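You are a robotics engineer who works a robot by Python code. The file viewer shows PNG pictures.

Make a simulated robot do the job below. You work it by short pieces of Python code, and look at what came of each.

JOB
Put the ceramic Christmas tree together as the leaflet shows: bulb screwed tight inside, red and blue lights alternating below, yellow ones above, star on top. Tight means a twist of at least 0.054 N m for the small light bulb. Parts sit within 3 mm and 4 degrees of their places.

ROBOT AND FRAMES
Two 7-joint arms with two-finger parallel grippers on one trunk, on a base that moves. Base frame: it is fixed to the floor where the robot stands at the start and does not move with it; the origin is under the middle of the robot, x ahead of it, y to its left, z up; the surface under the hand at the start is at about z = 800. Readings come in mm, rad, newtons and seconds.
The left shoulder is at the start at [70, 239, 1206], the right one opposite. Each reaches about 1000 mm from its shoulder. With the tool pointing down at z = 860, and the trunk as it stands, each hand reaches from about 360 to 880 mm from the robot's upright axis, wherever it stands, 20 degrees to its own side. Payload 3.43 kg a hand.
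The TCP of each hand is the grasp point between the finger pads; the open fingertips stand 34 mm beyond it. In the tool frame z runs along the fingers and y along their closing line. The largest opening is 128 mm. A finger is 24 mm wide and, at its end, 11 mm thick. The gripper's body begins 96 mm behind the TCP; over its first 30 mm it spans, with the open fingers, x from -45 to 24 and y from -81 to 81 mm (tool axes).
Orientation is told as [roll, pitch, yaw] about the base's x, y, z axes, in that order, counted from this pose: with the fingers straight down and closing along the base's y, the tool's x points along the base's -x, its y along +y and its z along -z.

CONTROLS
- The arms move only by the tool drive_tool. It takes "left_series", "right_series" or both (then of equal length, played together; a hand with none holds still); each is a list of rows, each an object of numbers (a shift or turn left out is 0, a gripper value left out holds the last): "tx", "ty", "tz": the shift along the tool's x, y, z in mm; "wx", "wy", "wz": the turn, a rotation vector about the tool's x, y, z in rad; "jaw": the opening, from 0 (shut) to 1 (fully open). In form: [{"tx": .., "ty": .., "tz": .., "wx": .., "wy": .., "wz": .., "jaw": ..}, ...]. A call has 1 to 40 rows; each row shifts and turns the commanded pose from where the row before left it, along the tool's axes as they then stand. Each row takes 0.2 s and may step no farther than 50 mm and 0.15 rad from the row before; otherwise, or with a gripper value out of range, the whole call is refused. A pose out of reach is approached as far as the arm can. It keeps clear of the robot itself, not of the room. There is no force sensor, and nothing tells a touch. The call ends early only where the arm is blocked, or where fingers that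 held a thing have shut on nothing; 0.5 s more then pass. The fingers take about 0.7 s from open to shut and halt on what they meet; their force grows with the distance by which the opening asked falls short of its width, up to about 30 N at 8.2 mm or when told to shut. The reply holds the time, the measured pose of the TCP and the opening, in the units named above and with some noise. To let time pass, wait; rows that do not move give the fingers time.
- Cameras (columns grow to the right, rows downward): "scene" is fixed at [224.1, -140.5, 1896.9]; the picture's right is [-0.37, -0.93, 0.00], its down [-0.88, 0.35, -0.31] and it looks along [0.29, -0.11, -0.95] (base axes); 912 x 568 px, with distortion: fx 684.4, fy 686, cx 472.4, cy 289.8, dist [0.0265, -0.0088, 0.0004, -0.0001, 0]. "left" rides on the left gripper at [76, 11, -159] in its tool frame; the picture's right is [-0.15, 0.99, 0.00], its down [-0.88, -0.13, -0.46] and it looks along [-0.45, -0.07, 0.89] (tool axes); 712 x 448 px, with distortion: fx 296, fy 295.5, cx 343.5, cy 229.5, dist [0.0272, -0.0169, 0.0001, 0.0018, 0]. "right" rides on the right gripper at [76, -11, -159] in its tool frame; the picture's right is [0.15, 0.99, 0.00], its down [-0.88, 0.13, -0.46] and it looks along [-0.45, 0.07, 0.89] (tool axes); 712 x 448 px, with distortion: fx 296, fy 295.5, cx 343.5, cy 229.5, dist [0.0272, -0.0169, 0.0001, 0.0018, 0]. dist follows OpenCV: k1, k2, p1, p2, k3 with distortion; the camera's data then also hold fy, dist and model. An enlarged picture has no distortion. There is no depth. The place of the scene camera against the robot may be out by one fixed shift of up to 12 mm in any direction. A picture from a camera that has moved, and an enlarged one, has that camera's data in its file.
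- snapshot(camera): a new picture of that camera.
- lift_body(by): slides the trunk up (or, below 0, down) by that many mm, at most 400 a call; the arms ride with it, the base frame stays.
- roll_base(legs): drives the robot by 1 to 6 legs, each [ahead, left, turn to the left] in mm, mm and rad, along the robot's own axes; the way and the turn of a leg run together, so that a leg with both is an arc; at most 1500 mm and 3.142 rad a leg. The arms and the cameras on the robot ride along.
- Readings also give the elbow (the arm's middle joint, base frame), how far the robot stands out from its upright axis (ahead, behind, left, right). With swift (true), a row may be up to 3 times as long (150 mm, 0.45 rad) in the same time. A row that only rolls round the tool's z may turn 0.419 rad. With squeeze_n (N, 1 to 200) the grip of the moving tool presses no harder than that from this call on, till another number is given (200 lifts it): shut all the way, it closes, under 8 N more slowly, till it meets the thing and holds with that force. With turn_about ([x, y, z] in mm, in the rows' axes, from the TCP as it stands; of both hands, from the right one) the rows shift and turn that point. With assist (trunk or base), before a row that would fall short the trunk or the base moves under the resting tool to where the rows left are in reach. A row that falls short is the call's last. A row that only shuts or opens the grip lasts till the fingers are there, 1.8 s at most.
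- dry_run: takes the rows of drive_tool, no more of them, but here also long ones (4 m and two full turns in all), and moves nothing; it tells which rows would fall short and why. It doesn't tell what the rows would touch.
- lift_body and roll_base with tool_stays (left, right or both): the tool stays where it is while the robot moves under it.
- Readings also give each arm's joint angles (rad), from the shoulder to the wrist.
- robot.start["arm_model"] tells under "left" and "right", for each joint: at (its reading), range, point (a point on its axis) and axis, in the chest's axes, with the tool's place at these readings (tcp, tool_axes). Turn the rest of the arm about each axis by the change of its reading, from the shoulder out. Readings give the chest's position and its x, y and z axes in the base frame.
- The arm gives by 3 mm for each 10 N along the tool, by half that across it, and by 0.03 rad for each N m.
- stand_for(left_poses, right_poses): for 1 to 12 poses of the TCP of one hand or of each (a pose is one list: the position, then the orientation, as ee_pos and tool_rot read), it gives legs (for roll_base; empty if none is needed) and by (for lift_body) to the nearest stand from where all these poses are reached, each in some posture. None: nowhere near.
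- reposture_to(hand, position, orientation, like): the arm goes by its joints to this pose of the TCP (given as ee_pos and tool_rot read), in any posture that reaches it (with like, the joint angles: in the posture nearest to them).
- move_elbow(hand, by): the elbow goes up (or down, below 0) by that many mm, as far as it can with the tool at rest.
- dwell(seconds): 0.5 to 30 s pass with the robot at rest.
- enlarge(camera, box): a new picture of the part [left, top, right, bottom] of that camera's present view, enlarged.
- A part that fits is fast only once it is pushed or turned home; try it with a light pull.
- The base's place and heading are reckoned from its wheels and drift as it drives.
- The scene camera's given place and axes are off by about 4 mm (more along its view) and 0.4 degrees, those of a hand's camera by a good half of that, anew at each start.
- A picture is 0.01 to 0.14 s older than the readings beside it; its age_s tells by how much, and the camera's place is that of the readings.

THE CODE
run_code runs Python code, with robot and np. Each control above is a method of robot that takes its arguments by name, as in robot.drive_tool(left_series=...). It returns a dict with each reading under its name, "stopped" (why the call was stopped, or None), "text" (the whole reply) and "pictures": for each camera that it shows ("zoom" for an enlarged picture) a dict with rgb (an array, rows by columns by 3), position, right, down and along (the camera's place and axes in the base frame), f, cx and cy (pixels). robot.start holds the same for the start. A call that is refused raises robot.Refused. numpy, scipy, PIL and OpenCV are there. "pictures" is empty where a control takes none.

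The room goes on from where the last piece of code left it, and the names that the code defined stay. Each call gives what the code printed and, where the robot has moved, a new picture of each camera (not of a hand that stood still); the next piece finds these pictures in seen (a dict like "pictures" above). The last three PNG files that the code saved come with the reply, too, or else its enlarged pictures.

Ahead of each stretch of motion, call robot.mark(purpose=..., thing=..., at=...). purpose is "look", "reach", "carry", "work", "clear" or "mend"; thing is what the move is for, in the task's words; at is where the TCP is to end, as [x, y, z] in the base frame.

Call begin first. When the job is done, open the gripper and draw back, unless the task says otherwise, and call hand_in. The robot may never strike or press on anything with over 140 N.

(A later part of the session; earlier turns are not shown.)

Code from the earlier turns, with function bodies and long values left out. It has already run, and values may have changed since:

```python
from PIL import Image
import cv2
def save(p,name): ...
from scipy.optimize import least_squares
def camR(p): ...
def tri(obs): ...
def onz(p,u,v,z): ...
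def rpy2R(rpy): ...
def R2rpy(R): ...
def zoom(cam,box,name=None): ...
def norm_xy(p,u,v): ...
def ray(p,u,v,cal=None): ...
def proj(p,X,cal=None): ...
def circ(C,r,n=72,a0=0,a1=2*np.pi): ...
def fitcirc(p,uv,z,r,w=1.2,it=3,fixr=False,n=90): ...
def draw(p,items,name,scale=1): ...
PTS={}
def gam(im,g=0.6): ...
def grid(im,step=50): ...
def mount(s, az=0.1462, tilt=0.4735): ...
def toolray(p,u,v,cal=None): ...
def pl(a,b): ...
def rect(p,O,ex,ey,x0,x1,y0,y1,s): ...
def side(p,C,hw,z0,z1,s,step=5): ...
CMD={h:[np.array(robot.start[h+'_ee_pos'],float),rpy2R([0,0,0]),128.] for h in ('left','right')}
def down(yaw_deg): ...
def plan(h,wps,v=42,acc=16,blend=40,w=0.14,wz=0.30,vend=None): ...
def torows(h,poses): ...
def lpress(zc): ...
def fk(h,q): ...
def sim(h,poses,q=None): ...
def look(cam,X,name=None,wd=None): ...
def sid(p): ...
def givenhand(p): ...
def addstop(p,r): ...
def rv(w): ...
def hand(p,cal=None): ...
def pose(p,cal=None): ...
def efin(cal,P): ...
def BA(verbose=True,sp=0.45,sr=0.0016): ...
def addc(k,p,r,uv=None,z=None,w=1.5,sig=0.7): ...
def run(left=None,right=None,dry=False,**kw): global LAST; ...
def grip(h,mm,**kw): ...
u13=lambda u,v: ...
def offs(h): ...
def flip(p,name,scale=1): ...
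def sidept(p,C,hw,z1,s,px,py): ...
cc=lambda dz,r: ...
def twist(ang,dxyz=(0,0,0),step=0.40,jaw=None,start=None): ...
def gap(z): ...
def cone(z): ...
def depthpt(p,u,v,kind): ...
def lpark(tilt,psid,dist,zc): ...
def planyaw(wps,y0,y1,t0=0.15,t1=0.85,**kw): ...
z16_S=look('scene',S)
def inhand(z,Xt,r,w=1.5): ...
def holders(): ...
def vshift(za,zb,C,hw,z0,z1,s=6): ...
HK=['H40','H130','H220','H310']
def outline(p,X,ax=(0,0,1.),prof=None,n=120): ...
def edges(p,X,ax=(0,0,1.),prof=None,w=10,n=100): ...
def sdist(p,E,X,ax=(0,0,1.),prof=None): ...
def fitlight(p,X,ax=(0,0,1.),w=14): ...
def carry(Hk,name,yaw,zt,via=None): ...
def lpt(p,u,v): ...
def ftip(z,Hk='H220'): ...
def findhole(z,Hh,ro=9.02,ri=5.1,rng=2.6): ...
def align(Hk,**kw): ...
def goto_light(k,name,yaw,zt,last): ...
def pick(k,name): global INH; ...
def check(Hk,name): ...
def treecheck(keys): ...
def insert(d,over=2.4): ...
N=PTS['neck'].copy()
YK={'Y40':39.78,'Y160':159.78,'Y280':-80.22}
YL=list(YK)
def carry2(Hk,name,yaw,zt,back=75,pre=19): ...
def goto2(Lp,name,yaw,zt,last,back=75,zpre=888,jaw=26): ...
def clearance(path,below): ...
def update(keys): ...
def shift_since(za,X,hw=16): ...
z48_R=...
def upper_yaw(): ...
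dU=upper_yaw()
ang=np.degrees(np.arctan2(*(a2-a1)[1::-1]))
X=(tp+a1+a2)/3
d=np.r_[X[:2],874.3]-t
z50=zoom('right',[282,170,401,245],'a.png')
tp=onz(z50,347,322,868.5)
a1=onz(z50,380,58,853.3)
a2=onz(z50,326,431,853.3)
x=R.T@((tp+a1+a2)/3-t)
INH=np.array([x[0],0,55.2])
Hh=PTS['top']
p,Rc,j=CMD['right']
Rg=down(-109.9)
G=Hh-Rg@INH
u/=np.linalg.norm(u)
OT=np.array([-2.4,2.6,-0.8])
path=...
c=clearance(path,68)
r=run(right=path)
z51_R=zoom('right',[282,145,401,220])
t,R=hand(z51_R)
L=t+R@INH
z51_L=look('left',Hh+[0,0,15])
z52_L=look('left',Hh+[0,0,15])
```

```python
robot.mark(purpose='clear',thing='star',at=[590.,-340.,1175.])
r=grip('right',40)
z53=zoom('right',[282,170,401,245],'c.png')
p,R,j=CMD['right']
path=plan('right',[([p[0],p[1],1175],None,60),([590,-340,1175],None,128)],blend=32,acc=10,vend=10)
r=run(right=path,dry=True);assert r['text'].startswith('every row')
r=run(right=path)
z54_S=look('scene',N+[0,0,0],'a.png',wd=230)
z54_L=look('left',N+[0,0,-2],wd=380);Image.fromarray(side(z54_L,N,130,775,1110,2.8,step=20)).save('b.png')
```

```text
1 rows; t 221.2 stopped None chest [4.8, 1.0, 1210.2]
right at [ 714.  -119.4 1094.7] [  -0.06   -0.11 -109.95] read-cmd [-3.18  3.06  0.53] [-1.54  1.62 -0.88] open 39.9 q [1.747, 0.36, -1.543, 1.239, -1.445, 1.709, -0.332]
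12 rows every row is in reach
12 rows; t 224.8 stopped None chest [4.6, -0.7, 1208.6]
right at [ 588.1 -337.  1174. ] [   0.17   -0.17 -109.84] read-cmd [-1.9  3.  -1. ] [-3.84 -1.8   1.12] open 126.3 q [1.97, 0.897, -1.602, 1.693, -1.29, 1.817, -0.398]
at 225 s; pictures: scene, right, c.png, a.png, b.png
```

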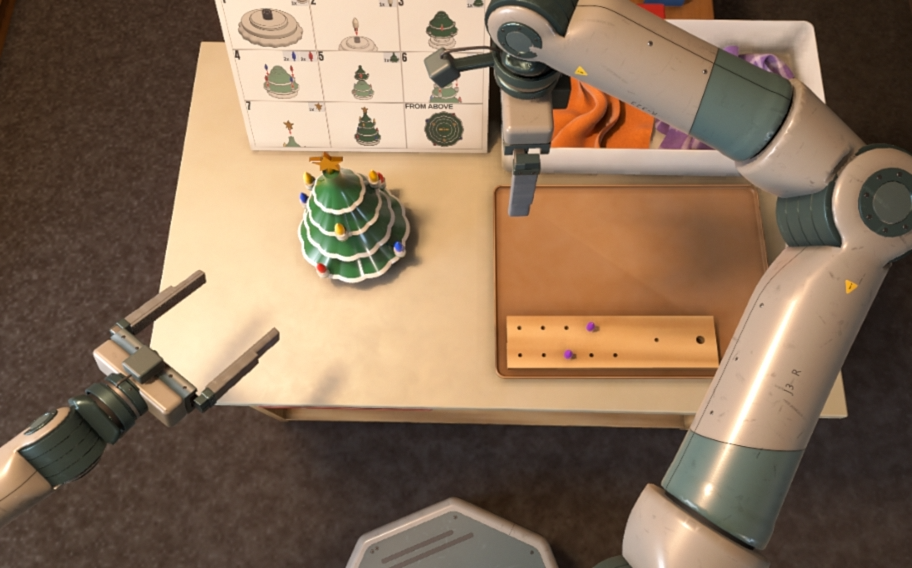

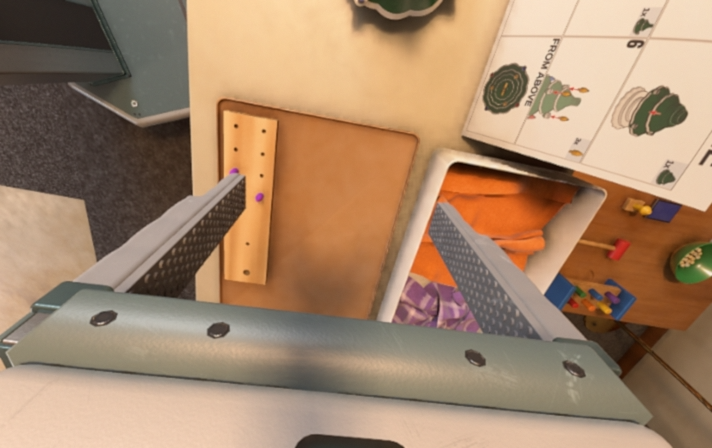

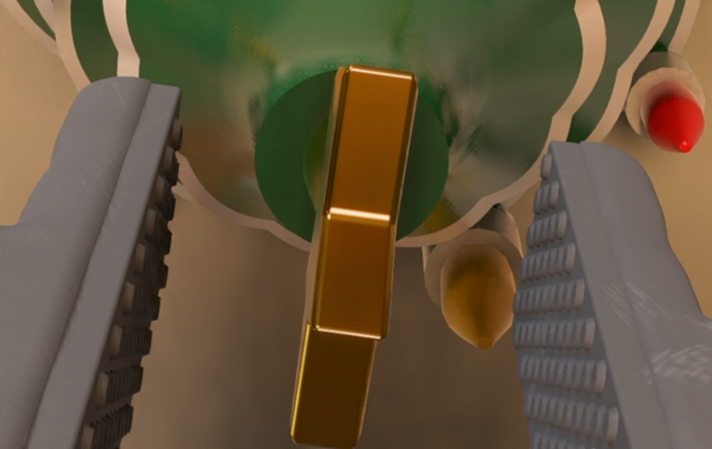

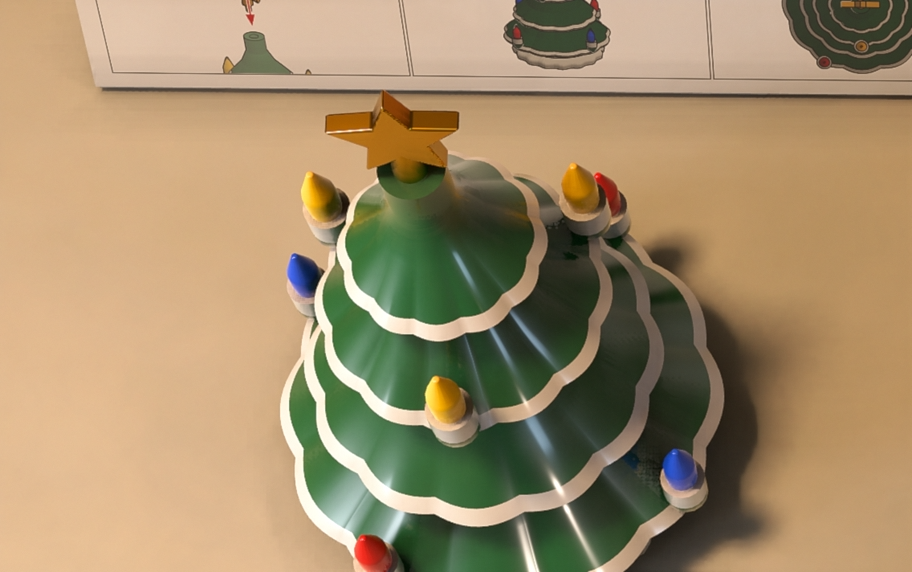

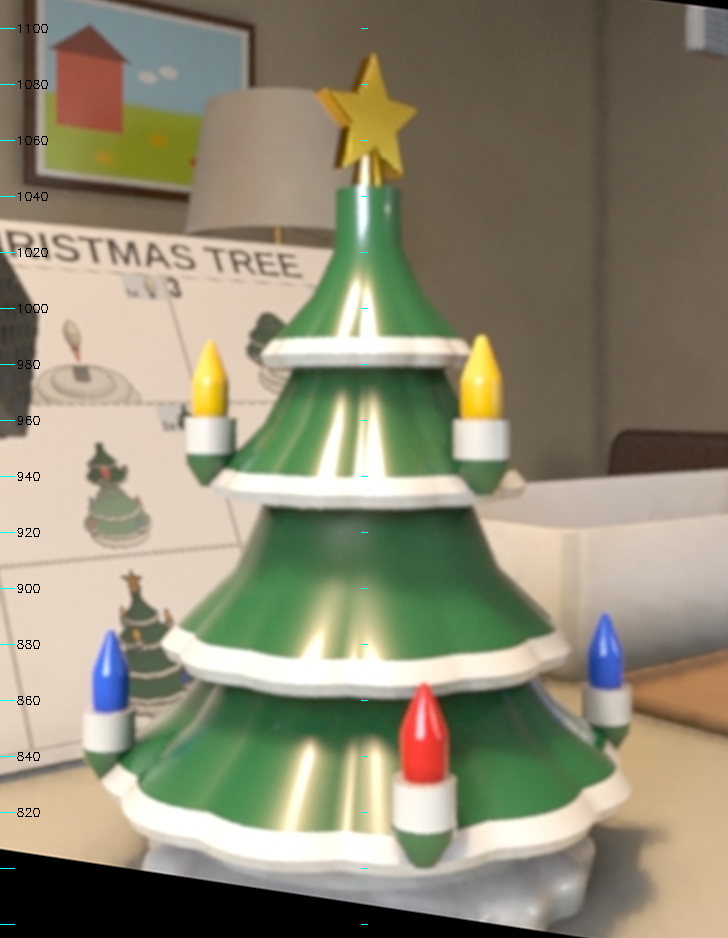

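```python
ims=[];Yc=[]
for k in HK+YL:
    z=look('scene',PTS[k]);q=fitcirc(z,proj(z,PTS[k]),PTS[k][2],9.05,w=1.2,it=4,fixr=True);Hc=onz(z,*q[0],PTS[k][2]);X,fr=fitlight(z,Hc,w=5)
    E=edges(z,X,w=3);s=least_squares(lambda x:sdist(z,E,np.r_[x[:2],X[2]],(x[2],x[3],1)),np.r_[X[:2],1e-3,1e-3],loss='cauchy',f_scale=0.7,diff_step=[1e-5,1e-5,1e-1,1e-1])
    print(k,'light - holder',(X-Hc)[:2],'fit',fr,'lean deg',round(np.degrees(np.hypot(*s.x[2:])),1))
    if k in YL: Yc.append(Hc)
    u,v=np.round(proj(z,Hc+[0,0,10])).astype(int);ims.append(cv2.resize(z['rgb'][v-60:v+60,u-55:u+55].astype(np.uint8),None,fx=2.2,fy=2.2,interpolation=cv2.INTER_CUBIC))
C=np.mean(Yc,0);print('upper - lower',(C-PTS['neck'])[:2],'turn',np.mean([np.degrees(np.arctan2(*(Y-C)[1::-1]))-a for Y,a in zip(Yc,YK.values())]),'lower - base',(PTS['neck']-onz(z16_S,464.62,312.51,PTS['step'][2]))[:2])
a1=onz(z53,382,70,1075.5);a2=onz(z53,326,445,1075.5);tp=onz(z53,348,335,1090.7);print('star direction',np.degrees(np.arctan2(*(a2-a1)[1::-1])),'want -110.2; tip - axis',(tp-C)[:2],(tp-PTS['neck'])[:2])
Image.fromarray(np.vstack([np.hstack(ims[:4]),np.hstack(ims[4:]+[0*ims[0]])])).save('a.png')
Image.fromarray(side(look('left',Hh+[0,0,20],wd=130),Hh,35,1020,1098,10)).save('b.png')
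```

```text
H40 light - holder [-0.38 -0.52] fit 0.74 lean deg 1.0
H130 light - holder [-0.16 -0.44] fit 0.85 lean deg 1.0
H220 light - holder [ 0.42 -0.14] fit 0.81 lean deg 1.5
H310 light - holder [ 0.09 -0.53] fit 0.57 lean deg 0.8
Y40 light - holder [-0.08  0.25] fit 0.69 lean deg 1.3
Y160 light - holder [ 0.07 -0.09] fit 0.82 lean deg 1.0
Y280 light - holder [-0.1  -0.36] fit 0.86 lean deg 0.6
upper - lower [-0.09 -1.55] turn 0.45575250255865996 lower - base [0.18 0.03]
star direction -109.64540386096331 want -110.2; tip - axis [-0.99  1.67] [-1.08  0.12]
at 225 s; pictures: a.png, b.png
```

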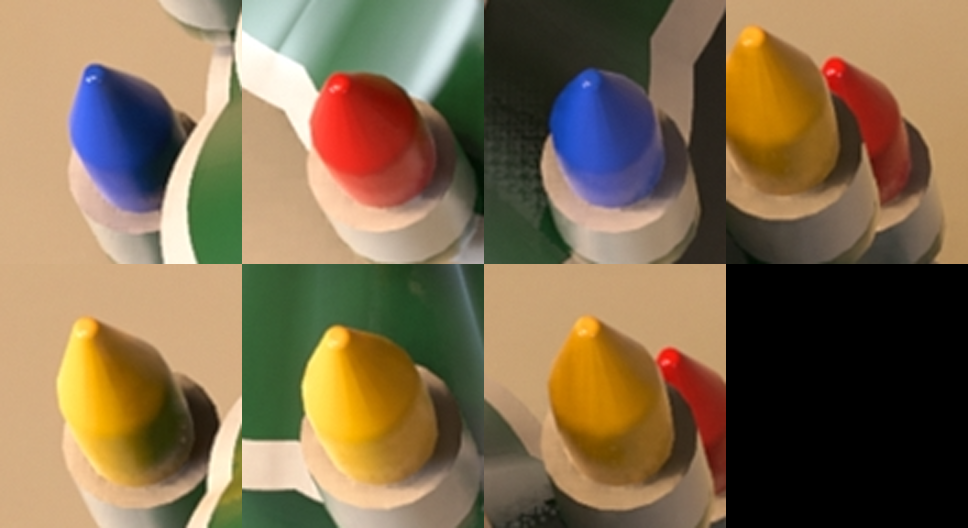

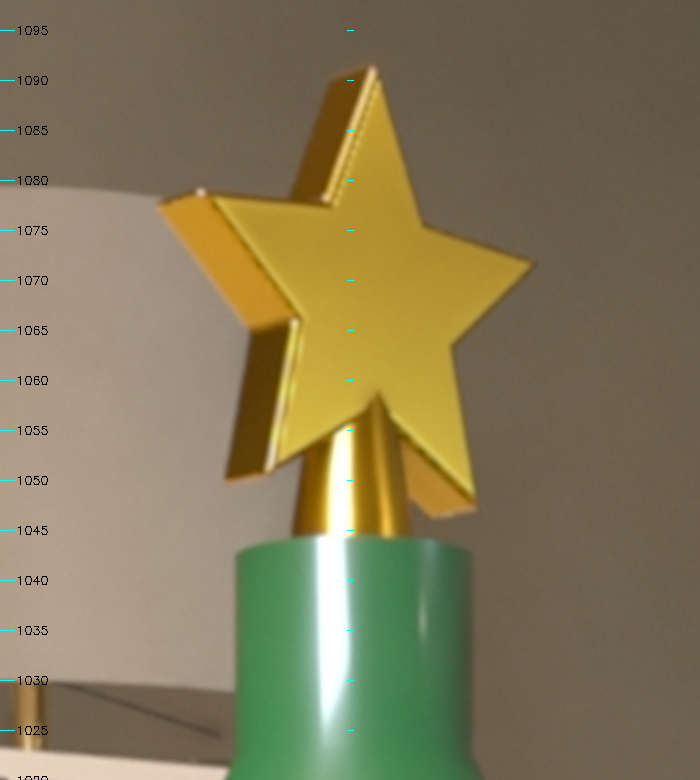

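Request:
hand_in()

```text
Handed in.
```

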